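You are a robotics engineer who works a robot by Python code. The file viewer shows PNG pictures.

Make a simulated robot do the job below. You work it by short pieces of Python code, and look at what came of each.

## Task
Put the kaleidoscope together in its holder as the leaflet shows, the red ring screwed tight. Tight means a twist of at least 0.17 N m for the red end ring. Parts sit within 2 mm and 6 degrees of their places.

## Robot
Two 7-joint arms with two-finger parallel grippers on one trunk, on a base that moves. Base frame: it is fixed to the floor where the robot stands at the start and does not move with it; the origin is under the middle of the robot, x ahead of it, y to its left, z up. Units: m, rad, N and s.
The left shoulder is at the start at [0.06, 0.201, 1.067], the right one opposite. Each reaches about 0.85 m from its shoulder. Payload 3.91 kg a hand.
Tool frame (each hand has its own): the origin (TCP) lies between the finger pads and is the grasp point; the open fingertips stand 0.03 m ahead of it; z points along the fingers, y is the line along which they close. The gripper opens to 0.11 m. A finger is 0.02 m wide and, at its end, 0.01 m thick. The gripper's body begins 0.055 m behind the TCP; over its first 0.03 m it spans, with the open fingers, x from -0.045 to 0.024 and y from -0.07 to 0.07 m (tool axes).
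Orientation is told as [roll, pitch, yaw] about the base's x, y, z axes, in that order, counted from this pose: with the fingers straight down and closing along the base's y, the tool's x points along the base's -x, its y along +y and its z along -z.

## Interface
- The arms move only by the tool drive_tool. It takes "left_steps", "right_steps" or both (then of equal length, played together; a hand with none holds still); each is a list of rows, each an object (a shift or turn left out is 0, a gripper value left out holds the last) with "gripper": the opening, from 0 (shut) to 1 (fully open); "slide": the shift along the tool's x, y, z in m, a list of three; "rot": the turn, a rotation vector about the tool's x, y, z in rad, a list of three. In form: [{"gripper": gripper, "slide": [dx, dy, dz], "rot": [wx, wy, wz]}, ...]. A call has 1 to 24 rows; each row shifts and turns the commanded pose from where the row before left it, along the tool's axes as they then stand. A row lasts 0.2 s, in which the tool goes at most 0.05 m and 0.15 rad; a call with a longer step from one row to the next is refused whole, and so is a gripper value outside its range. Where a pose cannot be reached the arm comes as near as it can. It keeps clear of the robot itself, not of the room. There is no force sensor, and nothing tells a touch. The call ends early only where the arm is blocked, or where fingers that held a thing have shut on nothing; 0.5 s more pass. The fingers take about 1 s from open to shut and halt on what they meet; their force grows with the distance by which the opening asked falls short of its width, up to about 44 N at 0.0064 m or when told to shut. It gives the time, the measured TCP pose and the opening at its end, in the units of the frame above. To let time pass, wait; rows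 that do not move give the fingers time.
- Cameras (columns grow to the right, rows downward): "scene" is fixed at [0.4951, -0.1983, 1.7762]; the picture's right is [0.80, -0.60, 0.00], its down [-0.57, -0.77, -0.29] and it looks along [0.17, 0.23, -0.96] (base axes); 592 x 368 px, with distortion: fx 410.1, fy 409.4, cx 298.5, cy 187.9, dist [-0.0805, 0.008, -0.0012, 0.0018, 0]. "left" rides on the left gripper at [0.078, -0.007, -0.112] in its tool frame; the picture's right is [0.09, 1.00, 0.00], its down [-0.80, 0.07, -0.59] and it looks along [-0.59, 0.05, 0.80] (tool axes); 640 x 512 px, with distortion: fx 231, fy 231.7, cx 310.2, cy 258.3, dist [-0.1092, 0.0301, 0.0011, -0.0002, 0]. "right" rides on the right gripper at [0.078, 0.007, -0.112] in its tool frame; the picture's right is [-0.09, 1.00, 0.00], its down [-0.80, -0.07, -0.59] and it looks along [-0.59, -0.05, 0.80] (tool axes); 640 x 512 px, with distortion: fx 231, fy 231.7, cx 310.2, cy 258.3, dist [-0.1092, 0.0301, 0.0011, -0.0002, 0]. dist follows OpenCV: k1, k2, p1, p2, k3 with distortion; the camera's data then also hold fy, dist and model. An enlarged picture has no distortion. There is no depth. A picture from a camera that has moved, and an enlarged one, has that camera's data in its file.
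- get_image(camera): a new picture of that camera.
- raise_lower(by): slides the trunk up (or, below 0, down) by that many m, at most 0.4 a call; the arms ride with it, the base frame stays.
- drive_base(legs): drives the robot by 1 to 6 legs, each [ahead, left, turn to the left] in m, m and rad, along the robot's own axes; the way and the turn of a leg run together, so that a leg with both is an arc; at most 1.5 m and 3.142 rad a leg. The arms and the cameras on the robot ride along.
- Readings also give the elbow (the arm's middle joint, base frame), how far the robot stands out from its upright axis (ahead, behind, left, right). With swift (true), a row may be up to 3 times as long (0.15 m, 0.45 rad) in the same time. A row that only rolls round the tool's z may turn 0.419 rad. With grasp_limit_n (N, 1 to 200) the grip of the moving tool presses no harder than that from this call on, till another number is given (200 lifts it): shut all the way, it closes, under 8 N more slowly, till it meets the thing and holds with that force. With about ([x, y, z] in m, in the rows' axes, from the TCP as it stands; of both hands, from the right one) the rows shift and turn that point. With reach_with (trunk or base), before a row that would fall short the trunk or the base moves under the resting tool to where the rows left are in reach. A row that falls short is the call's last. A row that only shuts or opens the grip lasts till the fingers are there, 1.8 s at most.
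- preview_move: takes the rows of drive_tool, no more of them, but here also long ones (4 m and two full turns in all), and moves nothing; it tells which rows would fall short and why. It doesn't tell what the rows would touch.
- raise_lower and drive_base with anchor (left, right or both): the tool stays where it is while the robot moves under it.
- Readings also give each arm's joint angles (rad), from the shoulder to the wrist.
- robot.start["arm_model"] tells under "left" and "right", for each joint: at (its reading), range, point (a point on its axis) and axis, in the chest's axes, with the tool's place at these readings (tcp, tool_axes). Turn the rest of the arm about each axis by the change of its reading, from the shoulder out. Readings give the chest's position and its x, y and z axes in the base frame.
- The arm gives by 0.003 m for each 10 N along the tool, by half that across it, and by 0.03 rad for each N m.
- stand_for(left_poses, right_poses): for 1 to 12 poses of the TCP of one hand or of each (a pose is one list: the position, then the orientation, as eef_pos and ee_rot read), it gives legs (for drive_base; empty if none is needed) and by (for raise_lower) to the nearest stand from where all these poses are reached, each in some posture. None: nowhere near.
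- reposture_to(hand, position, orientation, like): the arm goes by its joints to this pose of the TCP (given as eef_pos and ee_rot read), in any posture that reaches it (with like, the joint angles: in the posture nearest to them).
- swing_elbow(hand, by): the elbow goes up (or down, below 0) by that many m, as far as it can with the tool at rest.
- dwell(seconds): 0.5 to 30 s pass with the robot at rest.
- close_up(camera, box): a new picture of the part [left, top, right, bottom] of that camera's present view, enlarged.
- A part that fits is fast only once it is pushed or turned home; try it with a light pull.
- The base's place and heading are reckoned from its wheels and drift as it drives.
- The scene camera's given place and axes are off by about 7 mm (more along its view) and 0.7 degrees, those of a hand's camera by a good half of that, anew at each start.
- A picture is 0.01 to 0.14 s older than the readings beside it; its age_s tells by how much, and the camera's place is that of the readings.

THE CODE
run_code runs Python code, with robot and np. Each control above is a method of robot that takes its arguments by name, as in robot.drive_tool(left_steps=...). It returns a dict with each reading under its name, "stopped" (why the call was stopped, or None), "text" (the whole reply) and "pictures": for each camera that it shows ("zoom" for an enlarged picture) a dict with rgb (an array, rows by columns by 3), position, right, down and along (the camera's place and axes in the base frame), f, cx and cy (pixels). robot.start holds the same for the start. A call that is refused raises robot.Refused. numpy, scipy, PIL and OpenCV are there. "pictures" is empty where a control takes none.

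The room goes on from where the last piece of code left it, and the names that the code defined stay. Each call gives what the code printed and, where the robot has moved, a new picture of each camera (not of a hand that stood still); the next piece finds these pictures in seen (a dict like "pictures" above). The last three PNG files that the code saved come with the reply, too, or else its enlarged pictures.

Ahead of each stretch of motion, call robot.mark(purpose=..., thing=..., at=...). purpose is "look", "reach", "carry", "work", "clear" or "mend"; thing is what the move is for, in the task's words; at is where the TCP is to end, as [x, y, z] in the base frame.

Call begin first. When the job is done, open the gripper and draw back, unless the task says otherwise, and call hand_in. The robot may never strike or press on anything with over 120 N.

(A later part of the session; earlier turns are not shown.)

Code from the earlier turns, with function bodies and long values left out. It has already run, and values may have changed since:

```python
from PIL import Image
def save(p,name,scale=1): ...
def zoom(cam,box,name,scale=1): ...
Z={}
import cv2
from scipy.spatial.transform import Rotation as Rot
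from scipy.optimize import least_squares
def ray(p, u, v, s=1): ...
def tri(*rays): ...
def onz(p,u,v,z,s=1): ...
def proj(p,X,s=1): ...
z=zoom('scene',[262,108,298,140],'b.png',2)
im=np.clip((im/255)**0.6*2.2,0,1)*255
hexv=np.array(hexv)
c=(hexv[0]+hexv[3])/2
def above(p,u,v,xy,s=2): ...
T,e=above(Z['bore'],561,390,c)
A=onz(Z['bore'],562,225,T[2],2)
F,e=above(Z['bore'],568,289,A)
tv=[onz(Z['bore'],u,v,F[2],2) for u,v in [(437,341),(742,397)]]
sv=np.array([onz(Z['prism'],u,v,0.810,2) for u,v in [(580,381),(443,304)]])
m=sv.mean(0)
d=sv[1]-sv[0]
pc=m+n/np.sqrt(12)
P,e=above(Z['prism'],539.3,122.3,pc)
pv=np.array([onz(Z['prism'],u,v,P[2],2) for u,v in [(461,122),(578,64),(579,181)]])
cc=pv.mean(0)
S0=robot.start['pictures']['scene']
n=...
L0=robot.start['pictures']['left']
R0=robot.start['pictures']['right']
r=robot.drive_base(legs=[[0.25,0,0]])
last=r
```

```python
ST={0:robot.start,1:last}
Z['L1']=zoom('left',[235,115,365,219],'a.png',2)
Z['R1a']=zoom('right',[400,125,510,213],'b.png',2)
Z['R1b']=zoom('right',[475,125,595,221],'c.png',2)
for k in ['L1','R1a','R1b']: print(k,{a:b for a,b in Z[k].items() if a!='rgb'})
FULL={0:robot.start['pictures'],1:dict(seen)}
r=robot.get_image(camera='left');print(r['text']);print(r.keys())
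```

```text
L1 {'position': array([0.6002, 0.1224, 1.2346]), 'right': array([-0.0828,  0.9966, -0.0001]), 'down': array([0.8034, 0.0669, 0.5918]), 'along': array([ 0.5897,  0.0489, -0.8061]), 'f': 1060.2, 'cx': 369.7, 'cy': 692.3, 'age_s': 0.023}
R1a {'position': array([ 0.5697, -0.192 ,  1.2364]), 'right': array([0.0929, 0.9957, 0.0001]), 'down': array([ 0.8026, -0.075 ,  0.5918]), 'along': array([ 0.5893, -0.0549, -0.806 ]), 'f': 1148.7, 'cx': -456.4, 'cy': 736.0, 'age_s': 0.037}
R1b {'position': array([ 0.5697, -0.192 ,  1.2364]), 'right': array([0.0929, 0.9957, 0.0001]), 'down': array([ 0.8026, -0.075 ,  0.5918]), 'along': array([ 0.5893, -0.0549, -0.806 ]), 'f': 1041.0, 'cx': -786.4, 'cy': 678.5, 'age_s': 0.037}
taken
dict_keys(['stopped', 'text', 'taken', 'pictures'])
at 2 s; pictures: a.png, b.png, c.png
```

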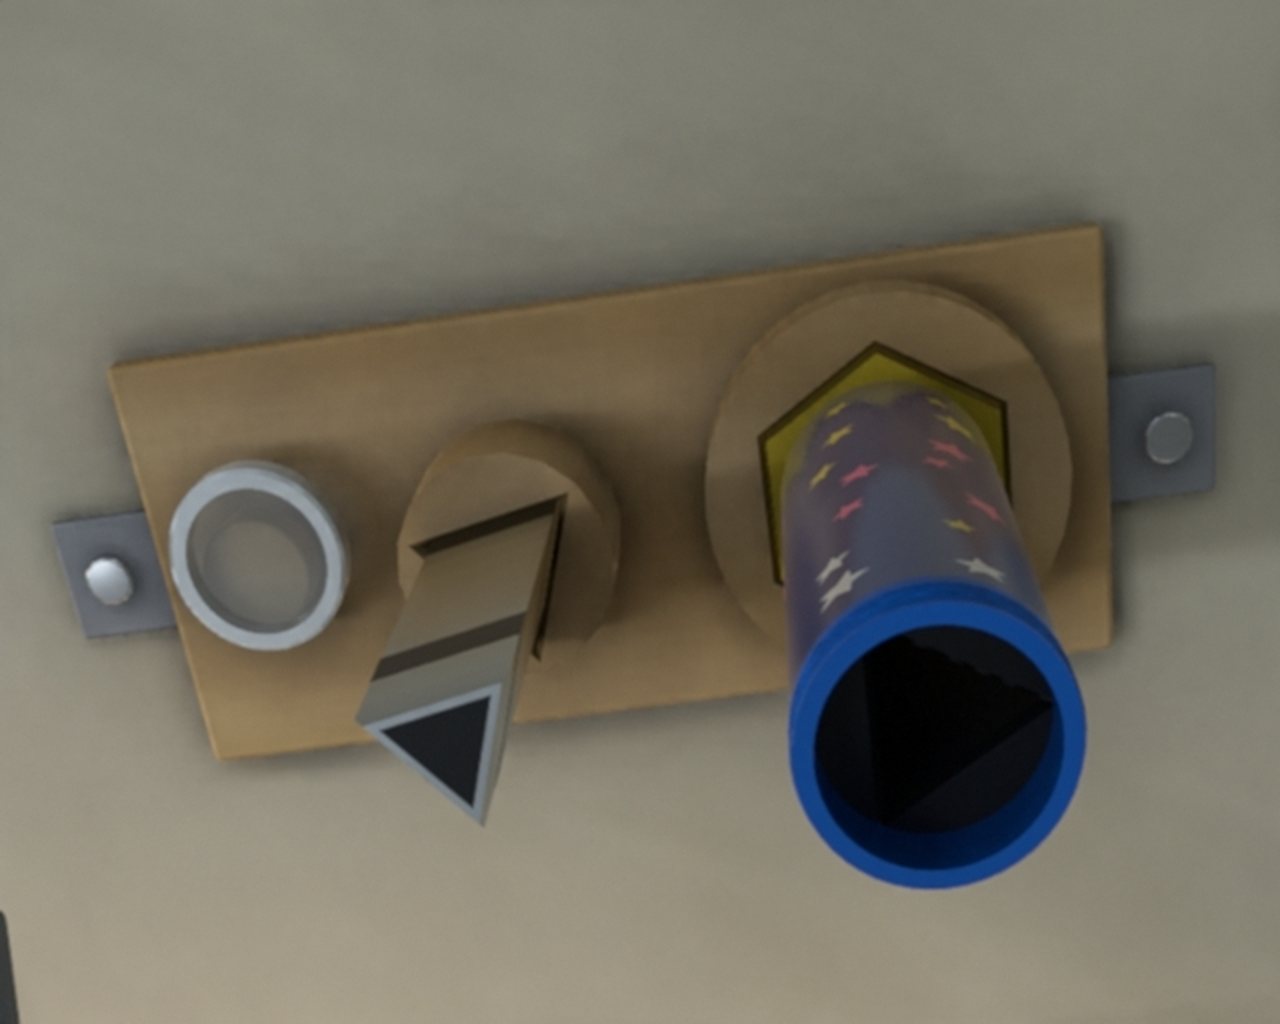

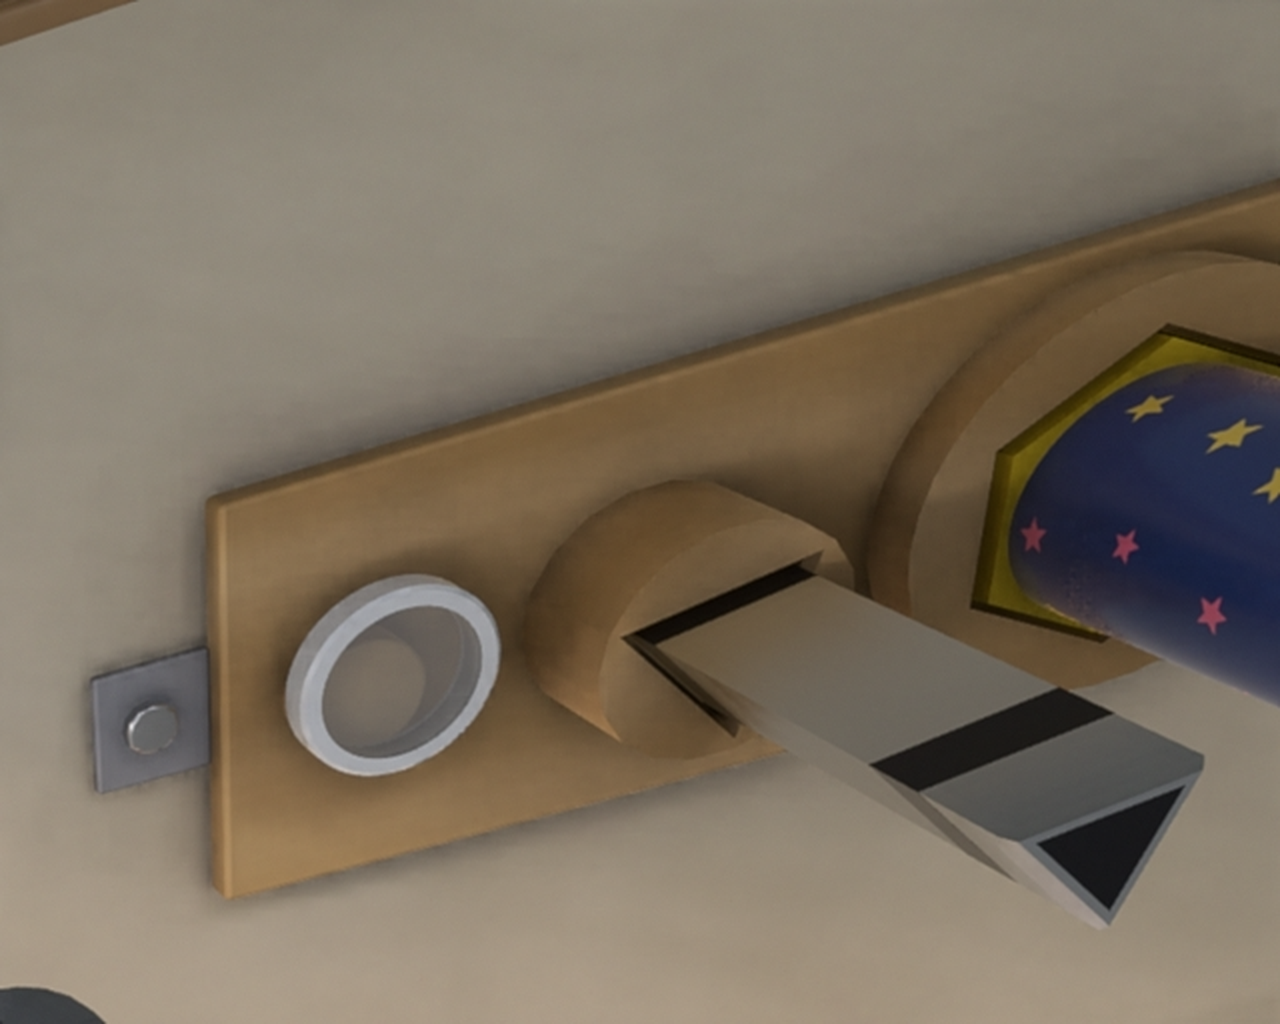

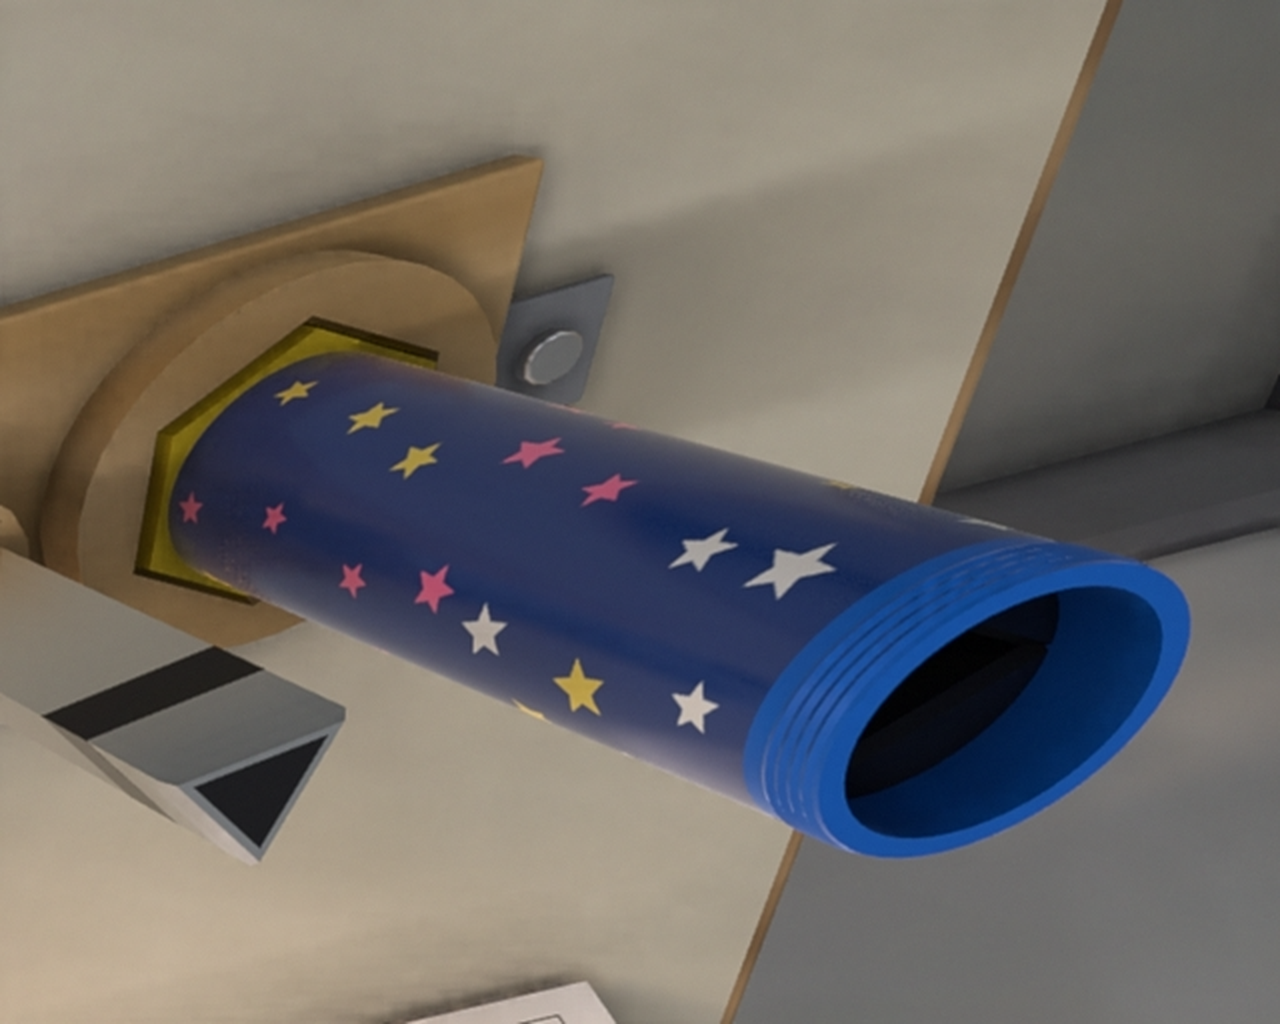

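```python
Z['L1b']=zoom('left',[120,110,250,235],'a.png',2)
Z['R1c']=zoom('right',[290,132,420,250],'b.png',2)
Z['L1f1']=zoom('left',[150,195,257,280],'x.png',1)
Z['L1f2']=zoom('left',[365,210,472,295],'x.png',1)
Z['R1f1']=zoom('right',[150,215,257,300],'x.png',1)
Z['R1f2']=zoom('right',[375,203,482,288],'x.png',1)
def mont(ps,name,cols=2):
    ims=[p['rgb'] if isinstance(p,dict) else p for p in ps]
    h=max(i.shape[0] for i in ims);w=max(i.shape[1] for i in ims);rows=(len(ims)+cols-1)//cols
    M=np.zeros((h*rows,w*cols,3),np.uint8)
    for k,i in enumerate(ims): M[(k//cols)*h:(k//cols)*h+i.shape[0],(k%cols)*w:(k%cols)*w+i.shape[1]]=i
    Image.fromarray(M).save(name)
import os
os.remove('x.png')
mont([Z[k] for k in ['L1f1','L1f2','R1f1','R1f2']],'c.png')
```

```text
at 2 s; pictures: a.png, b.png, c.png
```

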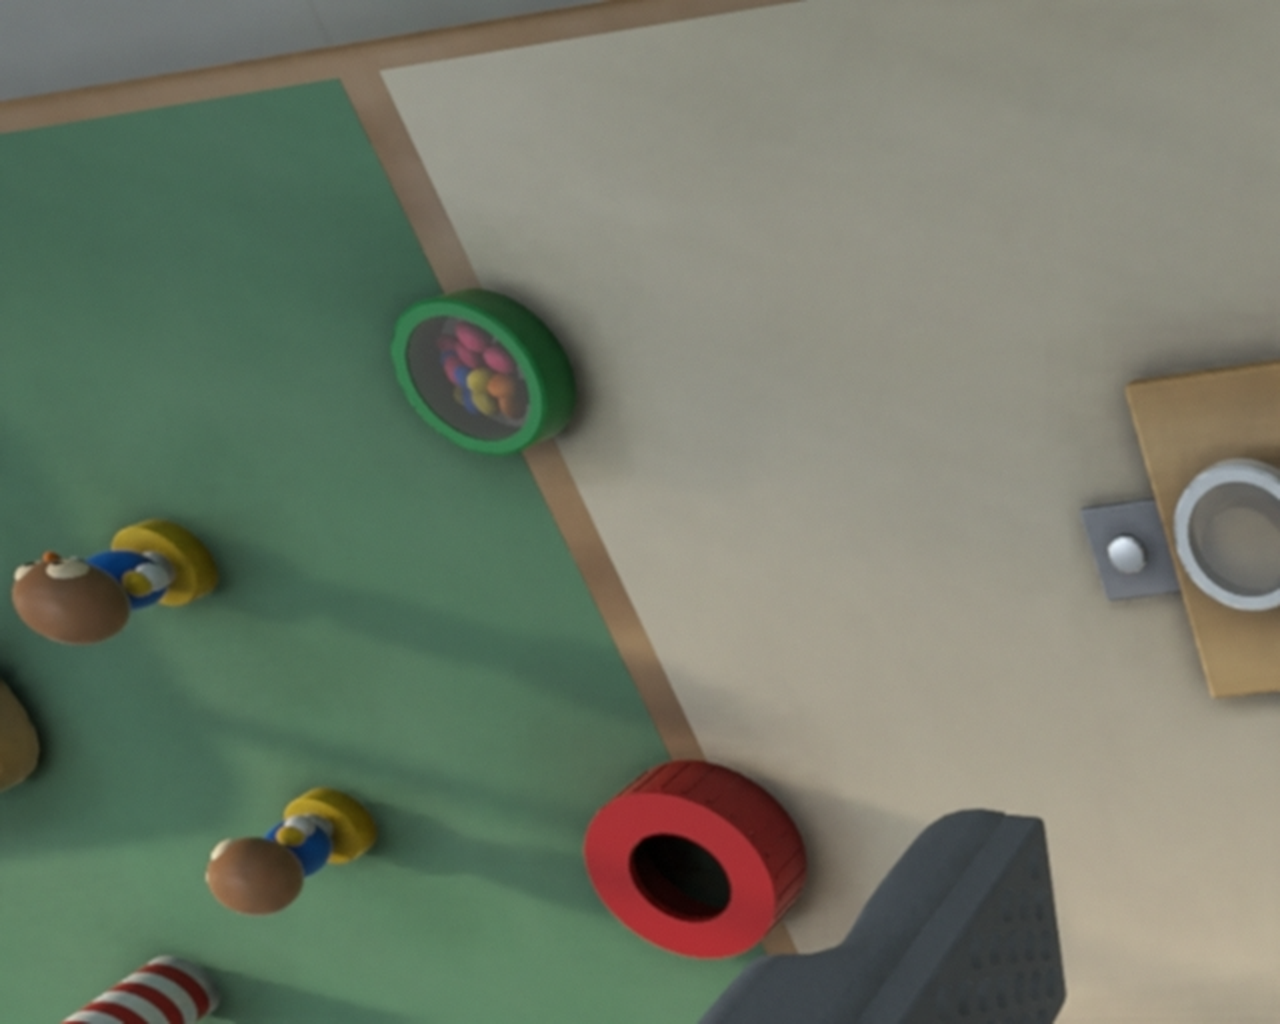

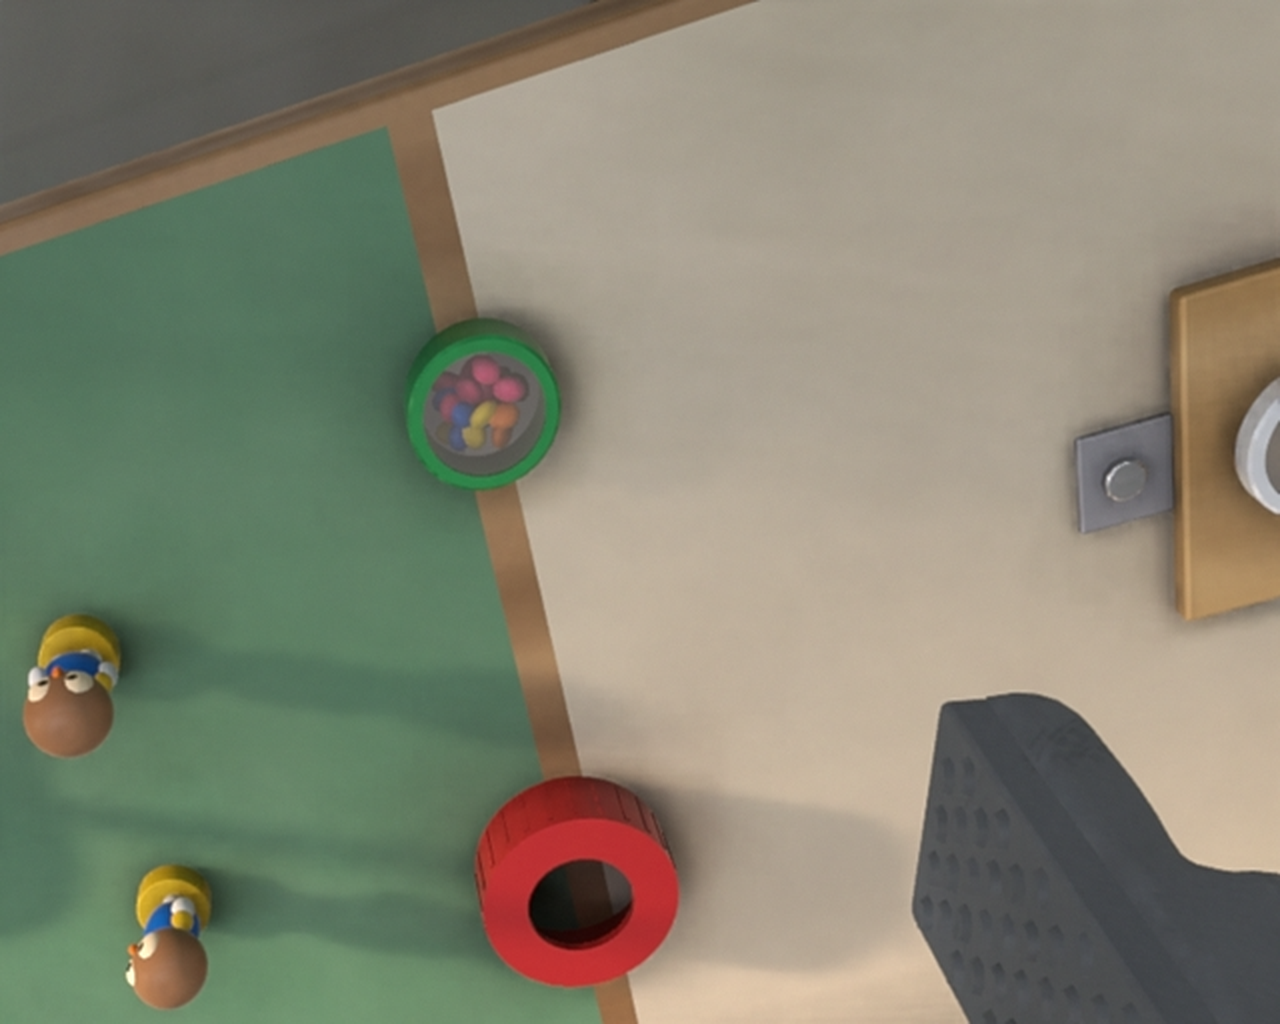

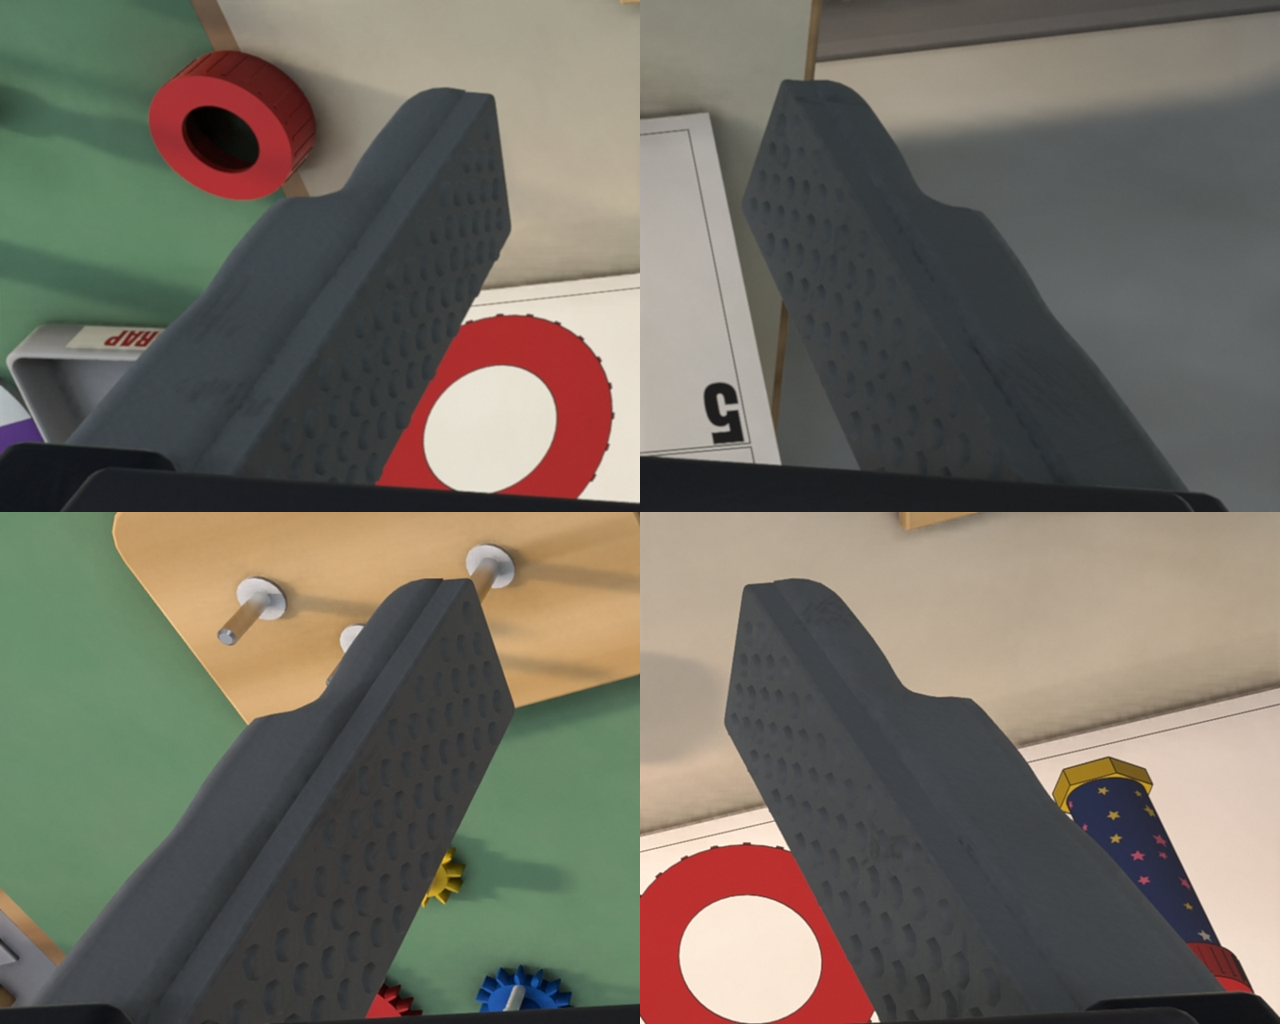

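```python
def zm(cam,u,v,w=None):
    W,H=(592,368) if cam=='scene' else (640,512)
    if w is None: w=W/6
    h=w*H/W
    l=min(max(u-w/2,0),W-w);t=min(max(v-h/2,0),H-h)
    return robot.close_up(camera=cam,box=[int(round(l)),int(round(t)),int(round(l+w)),int(round(t+h))])['pictures']['zoom']
Z['L1c']=zm('left',390,100);Z['R1d']=zm('right',590,70);Z['Sc']=zm('scene',235,150);Z['Sf']=zm('scene',290,100)
mont([Z[k] for k in ['L1c','R1d','Sc','Sf']],'a.png')
Z['Ls1']=zm('left',208,293);Z['Ls2']=zm('left',418,308);Z['Rs1']=zm('right',190,321);Z['Rs2']=zm('right',420,311)
mont([Z[k] for k in ['Ls1','Ls2','Rs1','Rs2']],'b.png')
Z['Sf2']=zm('scene',287,115,60);save(Z['Sf2'],'c.png',2)
```

```text
at 2 s; pictures: a.png, b.png, c.png
```

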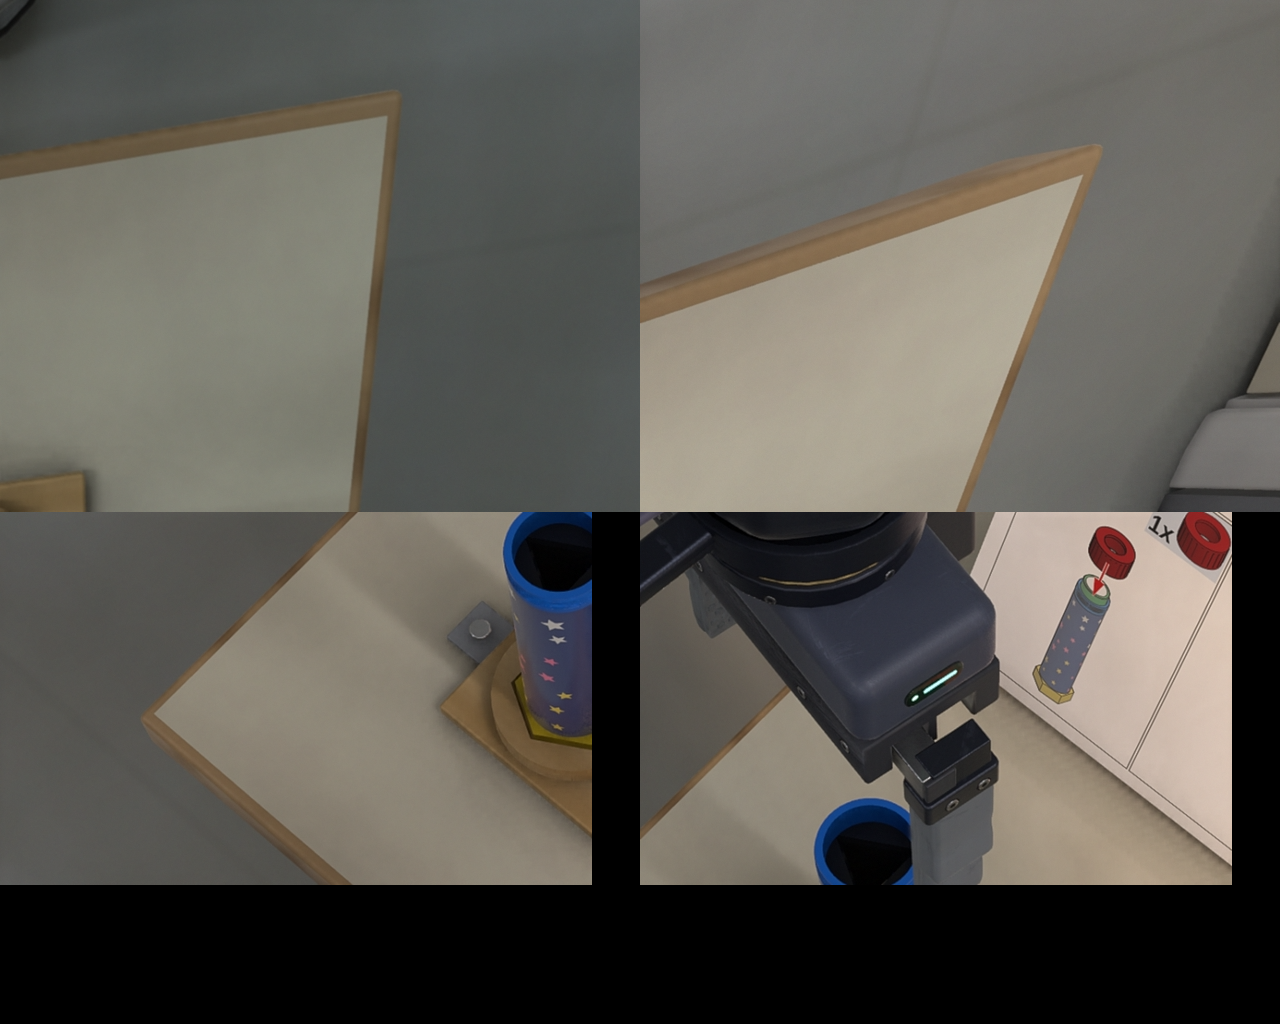

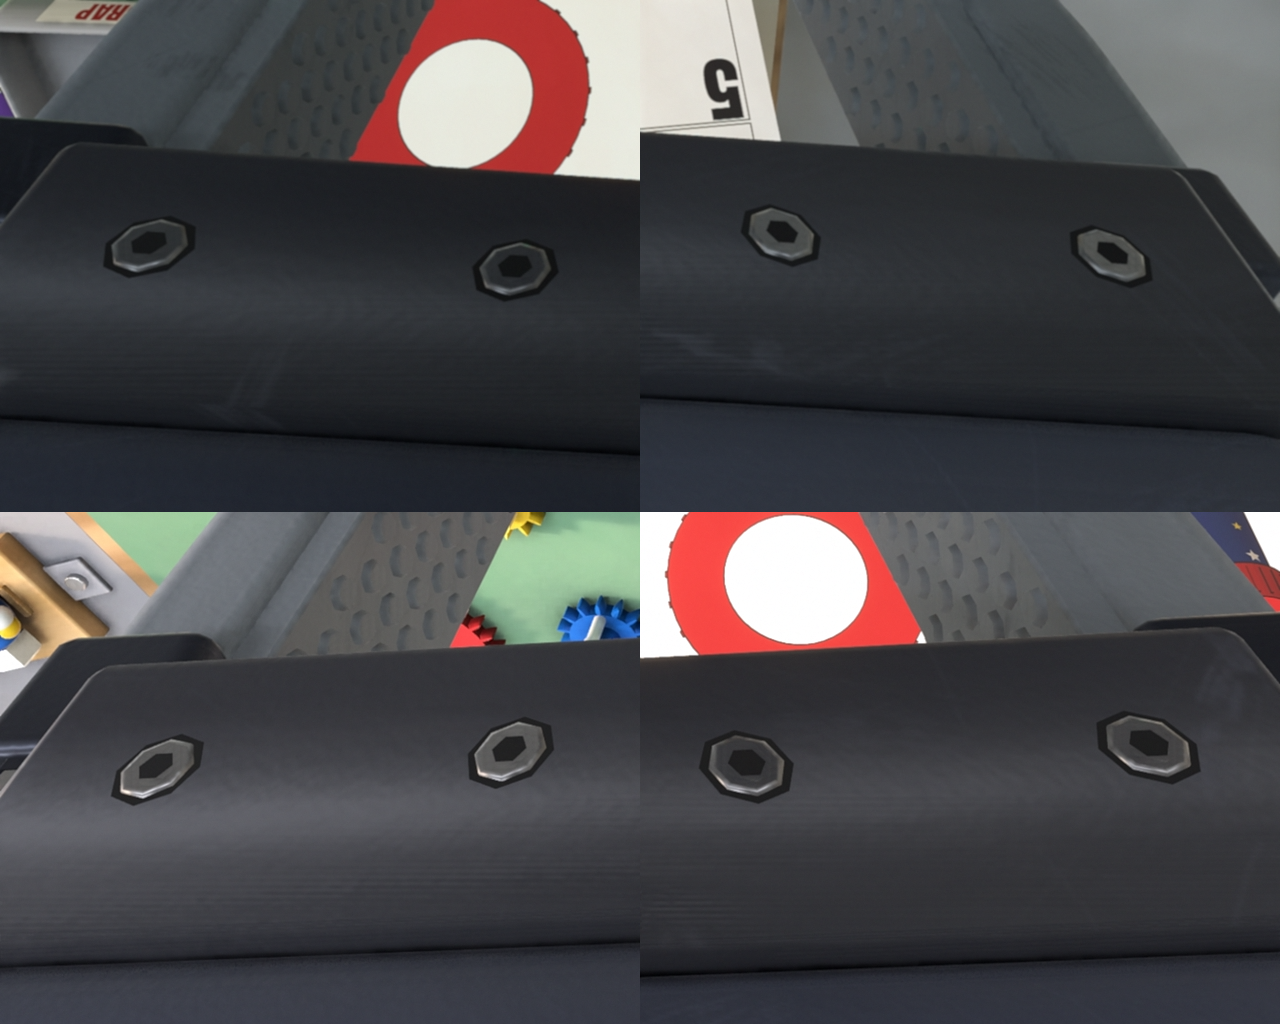

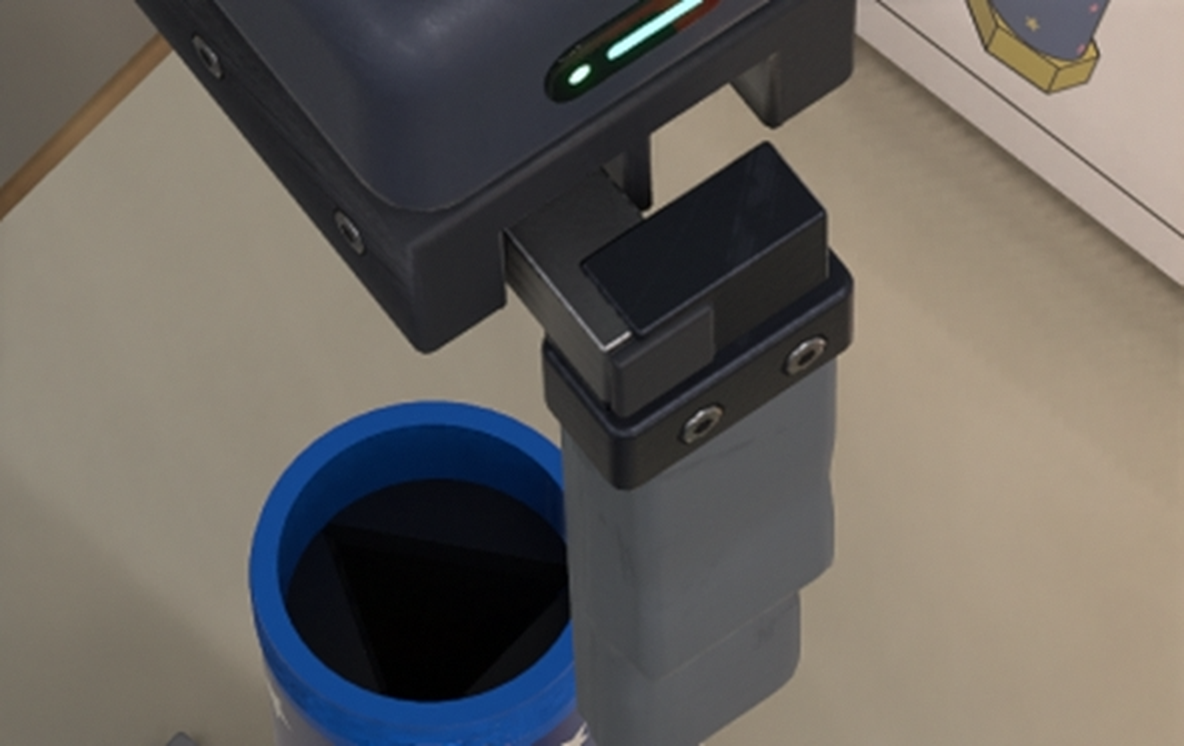

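```python
R0=np.diag([-1.,1,-1])
def Rof(rot): return Rot.from_euler('xyz',rot).as_matrix()@R0
def rotof(R): return Rot.from_matrix(R@R0.T).as_euler('xyz')
def rv(v): return cv2.Rodrigues(np.asarray(v,float))[0]
def camR(p):
    M=np.stack([p['right'],p['down'],p['along']],1).astype(float);u,_,vt=np.linalg.svd(M);return u@vt
print(last['left_ee_rot'],last['left_eef_pos'])
MOUNT={}
for h in ['left','right']:
    ts=[];Rs=[]
    for s in (0,1):
        Rt=Rof(ST[s][h+'_ee_rot']);p=FULL[s][h]
        ts.append(Rt.T@(p['position']-np.array(ST[s][h+'_eef_pos'])));Rs.append(Rt.T@camR(p))
    print(h,ts,Rs[0].T.ravel(),Rs[1].T.ravel())
    MOUNT[h]=(np.mean(ts,0),Rot.from_matrix(Rs).mean().as_matrix())
# views: name -> (camera, station)
V={k:('scene',0) for k in ['tube','prism','cell','ring','bore','Sc','Sf','Sf2']}
V.update(left=('left',0),right=('right',0),right2=('right',0))
for k in ['L1','L1b','L1c','L1f1','L1f2','Ls1','Ls2']: V[k]=('left',1)
for k in ['R1a','R1b','R1c','R1d','R1f1','R1f2','Rs1','Rs2']: V[k]=('right',1)
OBS=[] # (view, point, x, y normalised, sigma normalised)
def nrm(view,u,v,s):
    p=Z[view];return ((u+0.5)/s-0.5-p['cx'])/p['f'],((v+0.5)/s-0.5-p['cy'])/p['f']
def ob(view,s,sig=1.0,**pts):
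    for n,(u,v) in pts.items(): OBS.append((view,n,*nrm(view,u,v,s),sig/Z[view]['f']))
ob('left',2,sA=(163,555),sB=(1062,470),h2=(810,441),h3=(714,497),h1=(920,478),k1=(421,594),k2=(551,564),y1=(775,503),y2=(772,559),y3=(755,620),y4=(858,503),y5=(869,546),r1=(781,657),r3=(859,612),r4=(845,649))
ob('tube',2,sB=(381,350),h1=(447,462),h2=(487,578),h3=(618,601),h4=(704,510),y1=(541,554),y2=(540,519),y3=(556,490),r1=(520,451),r2=(528,419),w1=(542,374),w2=(533,343),w3=(641,387),w4=(633,302),y6=(649,331))
ob('prism',2,sA=(852,618),k1=(580,381),k2=(443,304),p2=(483,120),p3=(571,76),p1=(570,168),h2=(175,204),h3=(305,227),h4=(393,136))
ob('right',2,sA=(1228,647),m1=(434,319),m2=(383,331))
ob('right2',2,sB=(618,246),h2=(401,250),h1=(508,272),y4=(477,308),y5=(520,346),r3=(576,417),r4=(599,457),y7=(725,593),w5=(808,674))
ob('cell',2,m1=(249,694))
ob('L1',2,sA=(108,581),sB=(1169,438),h2=(876,341),h3=(758,437),h1=(1007,402),k1=(411,547),k2=(567,493),k3=(540,660),p1=(381,731),p2=(491,695),p3=(473,805),y2=(838,436),y3=(822,474),r1=(858,473),r2=(849,510),w1=(832,568),w2=(842,587),y7=(960,525),w5=(982,569),r3=(950,451))
ob('R1a',2,sA=(152,729),h2=(1166,323),h3=(997,452),h4=(971,608),k1=(622,637),k2=(823,550),k3=(736,737),p1=(1036,845),p2=(1186,785),p3=(1109,909),y1=(1149,407),y2=(1234,435))
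ob('R1b',2,sB=(555,358),h2=(311,317),h3=(158,432),h4=(135,571),h1=(438,353),p1=(194,788),p2=(329,735),p3=(260,848),y1=(295,392),y2=(372,417),y3=(416,459),r1=(533,452),r2=(608,489),w1=(702,551),w2=(790,570),w3=(484,631),y6=(578,687),w4=(695,707))
ob('L1b',2,m1=(381,71),m2=(340,79),sA=(1126,554))
ob('R1c',2,m1=(432,110),m2=(387,126),sA=(1125,480))
ob('L1c',1,m3=(387.5,115.5));ob('R1d',1,m3=(443,174));ob('Sc',1,m3=(153,204),sB=(480,116.5))
# tool-fixed points
ob('L1f1',1,2.0,Tfa_=(494,94),Tfb_=(511,230));ob('L1f2',1,2.0,Tfa=(142,80),Tfb=(101,208))
ob('R1f1',1,2.0,Tfa_=(470,67),Tfb_=(515,197));ob('R1f2',1,2.0,Tfa=(105,73),Tfb=(84,209))
ob('Ls1',1,Ts2_=(148.5,242.5),Ts1_=(515,266));ob('Ls2',1,Ts1=(141.5,231.5),Ts2=(472.5,252.5))
ob('Rs1',1,Ts2_=(155.5,254),Ts1_=(509.5,236.5));ob('Rs2',1,Ts1=(106.5,250.5),Ts2=(509.5,231))
ob('Sf2',2,Ls2_=(347,232),Ls1_=(206,58));ob('Sf',1,Ls2_=(204,235),Ls1_=(161,182))
def reading_tool(view):
    h,s=V[view];p=Z[view];Rt=camR(p)@MOUNT[h][1].T;return np.array(p['position'])-Rt@MOUNT[h][0],Rt
PAR={};PRI={}
def par(n,val,sig=None,mean=None):
    PAR[n]=np.atleast_1d(np.array(val,float))
    if sig is not None: PRI[n]=(PAR[n].copy() if mean is None else np.atleast_1d(np.array(mean,float)),np.ones(len(PAR[n]))*np.array(sig))
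par('c_scene',np.zeros(6),[.006,.006,.01,.01,.01,.01])
for h in ['left','right']: par('c_'+h,np.zeros(6),[.003,.003,.004,.006,.006,.006])
par('drift',np.zeros(3),[.005,.005,.008])
par('fing',[0.01,-0.01,0.03,0.0],[.002,.002,.0007,.0004]);par('scr',[0.024,0.025,0.047,-0.062],[.002,.01,.01,.01])
TOOLR={}
def regviews():
    for v,(h,s) in V.items():
        if h!='scene' and (h,s) not in TOOLR:
            TOOLR[(h,s)]=reading_tool(v);par('n_%s_%s'%(h,s),np.zeros(6),[.0006]*3+[.002]*3)
regviews()
def toolpose(P,h,s):
    t,R=TOOLR[(h,s)];n=P['n_%s_%s'%(h,s)];t=t+n[:3];R=rv(n[3:])@R
    if s==0:
        D=rv([0,0,P['drift'][2]]);t=D@t+[P['drift'][0],P['drift'][1],0];R=D@R
    return t,R
SCN=(np.array(Z['tube']['position']),camR(Z['tube']))
def campose(P,h,s):
    d=P['c_'+h]
    if h=='scene': t,R=SCN
    else:
        tt,Rt=toolpose(P,h,s);t=tt+Rt@MOUNT[h][0];R=Rt@MOUNT[h][1]
    return t+R@d[:3],R@rv(d[3:])
def cal(view):
    t,R=campose(PAR,*V[view]);q=dict(Z[view]);q.update(position=t,right=R[:,0],down=R[:,1],along=R[:,2]);return q
def toolpt(P,n,w):
    sg=-1 if n.endswith('_') else 1;k=n[1:3];f=P['fing'];c=P['scr']
    if k=='fa': return np.array([f[0],sg*(w/2+f[3]),f[2]])
    if k=='fb': return np.array([f[1],sg*(w/2+f[3]),f[2]])
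    return np.array([c[0],sg*c[1 if k=='s1' else 2],c[3]])
def initpts():
    for n in sorted({o[1] for o in OBS if o[1][0] not in 'TL'}):
        if 'P'+n in PAR: continue
        rs=[]
        for o in OBS:
            if o[1]==n:
                t,R=campose(PAR,*V[o[0]]);d=R@[o[2],o[3],1];rs.append((t,d/np.linalg.norm(d)))
        par('P'+n,tri(*rs)[0])
initpts()
EXTRA=[]
def resid(P,verbose=False):
    out=[];C={}
    def cp(key):
        if key not in C: C[key]=campose(P,*key)
        return C[key]
    for view,n,x,y,sg in OBS:
        key=V[view];t,R=cp(key)
        if n[0]=='T':
            tt,Rt=toolpose(P,*key);X=tt+Rt@toolpt(P,n,0.11 if key[1]<=1 else ST[key[1]][key[0]+'_gripper_width'])
        elif n[0]=='L':
            tt,Rt=toolpose(P,'left',1);X=tt+Rt@toolpt(P,n,0.11)
        else: X=P['P'+n]
        c=(X-t)@R;e=np.array([c[0]/c[2]-x,c[1]/c[2]-y])/sg;out.append(e)
        if verbose and np.abs(e).max()>1.5: print(view,n,e)
    for n,(m,s) in PRI.items(): out.append((P[n]-m)/s)
    for g in [('m1','m2','m3'),('sA','sB'),('h1','h2','h3','h4'),('k1','k2','k3')]:
        zz=np.array([P['P'+k][2] for k in g]);out.append((zz-zz.mean())/0.0001)
    out.append(np.array([(P['fing'][0]+P['fing'][1])/0.0004]))
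    for f in EXTRA: out.append(f(P,cp))
    return np.concatenate(out)
def solve(names=None,verbose=True):
    names=names or list(PAR);sz=np.cumsum([0]+[len(PAR[n]) for n in names])
    def un(x):
        P=dict(PAR);P.update({n:x[sz[i]:sz[i+1]] for i,n in enumerate(names)});return P
    x0=np.concatenate([PAR[n] for n in names])
    s=least_squares(lambda d:resid(un(x0+d*1e-3)),np.zeros(len(x0)),loss='soft_l1',f_scale=2.0,diff_step=None,max_nfev=25)
    PAR.update(un(x0+s.x*1e-3));cov=np.linalg.pinv(s.jac.T@s.jac);sd=np.sqrt(np.diag(cov))*1e-3
    global SD;SD={n:sd[sz[i]:sz[i+1]] for i,n in enumerate(names)}
    if verbose: print('cost',s.cost,len(s.fun));resid(PAR,True)
import time;t0=time.time();solve();print(time.time()-t0)
for n in PAR: print(n,PAR[n],SD[n])
```

```text
[0.001, 0.004, -0.007] [0.6758, 0.126, 1.1217]
left [array([ 0.0788, -0.0076, -0.1114]), array([ 0.076 , -0.004 , -0.1126])] [ 0.0884  0.9961 -0.0004 -0.8016  0.0709 -0.5937 -0.5913  0.0528  0.8047] [ 0.0898  0.996   0.0015 -0.8005  0.0731 -0.5949 -0.5926  0.0522  0.8038]
right [array([ 0.0777,  0.0066, -0.1109]), array([ 0.0791,  0.0083, -0.1125])] [-0.0857  0.9963 -0.0001 -0.8017 -0.0691 -0.5938 -0.5916 -0.0508  0.8046] [-0.0879  0.9961 -0.0002 -0.8023 -0.071  -0.5926 -0.5904 -0.052   0.8055]
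cost 159.99044323109473 330
left h2 [-1.8026 -0.4784]
left y4 [1.5973 0.5377]
left y5 [ 1.8017 -0.4256]
tube w3 [ 5.8466 14.501 ]
tube w4 [ 4.6275 15.2859]
tube y6 [ 4.705  15.3634]
R1b sB [-1.9289 -0.3315]
R1b w3 [3.1719 0.2412]
R1b y6 [2.2901 0.2303]
R1b w4 [1.878  0.2142]
Sc m3 [-0.3081 -2.4603]
4.388891935348511
c_scene [ 0.0003 -0.0015 -0.0021  0.0036 -0.0017  0.0003] [0.0021 0.0021 0.0028 0.0024 0.0026 0.0019]
c_left [-0.0006  0.0012 -0.0043 -0.002  -0.0042 -0.0018] [0.0002 0.0007 0.0013 0.0028 0.0014 0.0008]
c_right [ 0.0001 -0.0008  0.0032 -0.0004 -0.0016 -0.0074] [0.0002 0.0006 0.0013 0.0028 0.0013 0.0008]
drift [0.0001 0.0016 0.    ] [0.0015 0.002  0.0025]
fing [ 0.0095 -0.0096  0.0294  0.0005] [0.0002 0.0002 0.0008 0.0004]
scr [ 0.0234  0.0249  0.0454 -0.0644] [0.0007 0.0002 0.0004 0.0012]
n_left_0 [ 0.0005 -0.0006  0.0006 -0.0009 -0.0016 -0.0011] [0.0006 0.0007 0.0006 0.0018 0.0018 0.0019]
n_right_0 [-0.0005  0.001  -0.      0.0011  0.0008  0.0015] [0.0006 0.0008 0.0006 0.0015 0.0017 0.0018]
n_left_1 [ 0.0003 -0.0014  0.0003 -0.001   0.0002  0.0012] [0.0005 0.001  0.0005 0.0016 0.0016 0.0016]
n_right_1 [ 0.0001  0.0023  0.0001 -0.001  -0.0011  0.0006] [0.0005 0.0013 0.0005 0.0015 0.0017 0.0015]
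Ph1 [0.6829 0.1752 0.806 ] [0.0013 0.0013 0.0025]
Ph2 [0.6745 0.1492 0.806 ] [0.0013 0.0012 0.0025]
Ph3 [0.6929 0.1291 0.806 ] [0.0013 0.0012 0.0025]
Ph4 [0.7194 0.1346 0.806 ] [0.0014 0.0012 0.0025]
Pk1 [0.7147 0.065  0.8206] [0.0013 0.0011 0.0024]
Pk2 [0.7025 0.0944 0.8206] [0.0013 0.0011 0.0024]
Pk3 [0.7342 0.0904 0.8206] [0.0014 0.0011 0.0024]
Pm1 [ 0.644  -0.1598  0.7853] [0.0013 0.0013 0.0027]
Pm2 [ 0.6464 -0.1696  0.7852] [0.0013 0.0013 0.0027]
Pm3 [0.5525 0.2649 0.7855] [0.0013 0.0017 0.0027]
Pp1 [0.7159 0.0728 0.9166] [0.0012 0.001  0.002 ]
Pp2 [0.7087 0.0896 0.917 ] [0.0011 0.0011 0.002 ]
Pp3 [0.7267 0.087  0.9168] [0.0012 0.0011 0.002 ]
Pr1 [0.6837 0.1449 0.8678] [0.0012 0.0012 0.0022]
Pr2 [0.6849 0.1428 0.8861] [0.0012 0.0012 0.0022]
Pr3 [0.682  0.161  0.8541] [0.0012 0.0012 0.0023]
Pr4 [0.6827 0.1587 0.8654] [0.0015 0.0013 0.0024]
PsA [ 0.735  -0.0011  0.7907] [0.0015 0.0011 0.0026]
PsB [0.6896 0.2103 0.7907] [0.0014 0.0014 0.0026]
Pw1 [0.6879 0.1398 0.9086] [0.0011 0.0011 0.0021]
Pw2 [0.6871 0.1408 0.9215] [0.0011 0.0011 0.002 ]
Pw3 [0.7017 0.1243 0.8979] [0.0034 0.0077 0.0085]
Pw4 [0.7014 0.1253 0.9343] [0.0027 0.0059 0.0059]
Pw5 [0.6819 0.1602 0.9254] [0.0011 0.0012 0.0021]
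Py1 [0.6847 0.1432 0.8165] [0.0013 0.0012 0.0025]
Py2 [0.6848 0.1428 0.8362] [0.0012 0.0012 0.0024]
Py3 [0.6878 0.1397 0.8524] [0.0012 0.0012 0.0023]
Py4 [0.6835 0.1623 0.8162] [0.0016 0.0014 0.0027]
Py5 [0.6847 0.1647 0.8287] [0.0016 0.0015 0.0027]
Py6 [0.7049 0.126  0.9154] [0.0029 0.0063 0.0067]
Py7 [0.6813 0.1584 0.905 ] [0.0011 0.0012 0.0022]
at 2 s; pictures: none, as the robot has not moved
```

```python
Rl=Rot.from_matrix([MOUNT['left'][1],np.diag([1,-1,1])@MOUNT['right'][1]@np.diag([-1,1,1])]).mean().as_matrix()
MOUNT['left']=(np.array([0.078,-0.007,-0.112]),Rl);MOUNT['right']=(np.array([0.078,0.007,-0.112]),np.diag([1,-1,1])@Rl@np.diag([-1,1,1]))
def reading_tool(view):
    h,s=V[view];p=Z[view];Rt=camR(p)@MOUNT[h][1].T;t=np.array(p['position'])-Rt@MOUNT[h][0]
    R2=Rof(ST[s][h+'_ee_rot']);t2=np.array(ST[s][h+'_eef_pos'])
    return (t+t2)/2,Rot.from_matrix([Rt,R2]).mean().as_matrix()
def regviews():
    for v,(h,s) in V.items():
        if h!='scene' and (h,s) not in TOOLR:
            TOOLR[(h,s)]=reading_tool(v);par('n_%s_%s'%(h,s),np.zeros(6),[.0008]*3+[.0015]*3)
TOOLR.clear();regviews()
def solve(names=None,verbose=True,loss='linear'):
    names=names or list(PAR);sz=np.cumsum([0]+[len(PAR[n]) for n in names])
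    def un(x):
        P=dict(PAR);P.update({n:x[sz[i]:sz[i+1]] for i,n in enumerate(names)});return P
    x=np.concatenate([PAR[n] for n in names])
    for it in range(5):
        f=resid(un(x));J=np.zeros((len(f),len(x)))
        for j in range(len(x)):
            x2=x.copy();x2[j]+=1e-6;J[:,j]=(resid(un(x2))-f)/1e-6
        w=np.ones(len(f)) if it<2 else 1/np.sqrt(1+(f/2.5)**2)
        J*=w[:,None];dx=np.linalg.lstsq(J,-f*w,rcond=None)[0];x=x+dx
    PAR.update(un(x));cov=np.linalg.pinv(J.T@J);sd=np.sqrt(np.diag(cov))
    global SD;SD.update({n:sd[sz[i]:sz[i+1]] for i,n in enumerate(names)})
    if verbose: f=resid(PAR,True);print('chi2',f@f,len(f))
solve()
from scipy.ndimage import map_coordinates,gaussian_filter1d
def circ(c,r,a0=0,a1=360,n=72,R=None):
    a=np.radians(np.linspace(a0,a1,n,endpoint=(a1-a0)<360));q=np.stack([r*np.cos(a),r*np.sin(a),0*a],1)
    return np.array(c)+(q if R is None else q@R.T)
def overlay(view,curves,s=2,pts=None):
    p=cal(view) if isinstance(view,str) else view
    im=np.array(Image.fromarray(p['rgb']).resize((p['rgb'].shape[1]*s,p['rgb'].shape[0]*s),Image.LANCZOS))
    for c in curves:
        for u,v in proj(p,c,s):
            if abs(u)<5000 and abs(v)<5000: cv2.circle(im,(int(round(u*8)),int(round(v*8))),10,(255,255,0),-1,cv2.LINE_AA,3)
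    return im
def ctri(*a): return tri(*[ray(cal(v),u,w,2) for v,u,w in a])
TT=ctri(('bore',561,390),('L1',938,746),('R1b',1003,712));print('tube',TT)
DD=ctri(('prism',706,492),('L1',256,560),('R1a',399,680),('left',291,579));print('disc',DD)
CC=ctri(('cell',580,348),('right',491,605),('L1b',468,378),('R1c',483,412));print('cell',CC)
RR=ctri(('ring',603,366),('L1b',681,877),('R1c',581,904));print('ring',RR)
for n in PAR:
    if n[0]!='P' or n[1] in 'mpsh': print(n,PAR[n],SD[n])
```

```text
Sc m3 [ 0.2644 -2.2088]
chi2 40.701600372478424 330
tube (array([0.7031, 0.1568, 0.9387]), [0.00045635422150784913, 0.00020912695827623721, 0.0002748639884762404])
disc (array([0.7249, 0.0333, 0.8014]), [0.00046017301997582544, 0.0002398636551994358, 0.00011648721588071205, 0.00029207207440240426])
cell (array([ 0.7054, -0.154 ,  0.7915]), [8.161143944570372e-05, 0.00024115982854091116, 0.00020948547839287295, 0.00010024875278864974])
ring (array([ 0.8324, -0.1314,  0.7994]), [0.0002602104759090641, 0.00032142567187711386, 0.00030631657284448663])
c_scene [-0.0011  0.0011 -0.0093  0.0045  0.0009  0.0009] [0.002  0.0019 0.0023 0.0022 0.0024 0.0017]
c_left [ 0.0006  0.0011 -0.0022 -0.0031 -0.0046 -0.0023] [0.0002 0.0006 0.0011 0.0027 0.0013 0.0008]
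c_right [ 0.0008 -0.0019  0.0049  0.0005 -0.0039 -0.0084] [0.0001 0.0006 0.0011 0.0027 0.0012 0.0007]
drift [-0.005   0.0004 -0.    ] [0.0014 0.0017 0.0021]
fing [ 0.0095 -0.0094  0.03    0.0001] [0.0002 0.0002 0.0007 0.0003]
scr [ 0.0227  0.025   0.0455 -0.0626] [0.0006 0.0002 0.0003 0.0011]
n_left_0 [-0.     -0.0001  0.0002 -0.0003 -0.0002 -0.    ] [0.0007 0.0007 0.0007 0.0014 0.0014 0.0014]
n_right_0 [-0.0001  0.0001  0.0001  0.0005  0.      0.0001] [0.0007 0.0007 0.0007 0.0012 0.0013 0.0013]
n_left_1 [ 0.0003 -0.0001 -0.     -0.0002 -0.0002  0.0007] [0.0006 0.0007 0.0006 0.0013 0.0013 0.0013]
n_right_1 [-0.0002  0.0001 -0.0003 -0.0005  0.0004 -0.0003] [0.0006 0.0007 0.0006 0.0012 0.0013 0.0012]
Ph1 [0.6849 0.1776 0.7962] [0.0013 0.001  0.0021]
Ph2 [0.6764 0.1513 0.7962] [0.0013 0.001  0.0021]
Ph3 [0.6951 0.1307 0.7962] [0.0013 0.0009 0.0021]
Ph4 [0.722  0.1364 0.7962] [0.0013 0.001  0.0021]
Pm1 [ 0.6448 -0.1627  0.7762] [0.0013 0.0008 0.0023]
Pm2 [ 0.6471 -0.1725  0.7762] [0.0013 0.0008 0.0023]
Pm3 [0.5526 0.2682 0.7762] [0.0013 0.0014 0.0023]
Pp1 [0.718  0.0731 0.9095] [0.0011 0.0007 0.0017]
Pp2 [0.7107 0.0902 0.9098] [0.0011 0.0008 0.0017]
Pp3 [0.729  0.0875 0.9096] [0.0011 0.0008 0.0017]
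PsA [ 0.7373 -0.0018  0.7815] [0.0014 0.0007 0.0022]
PsB [0.6916 0.2128 0.7815] [0.0013 0.0012 0.0022]
at 2 s; pictures: none, as the robot has not moved
```

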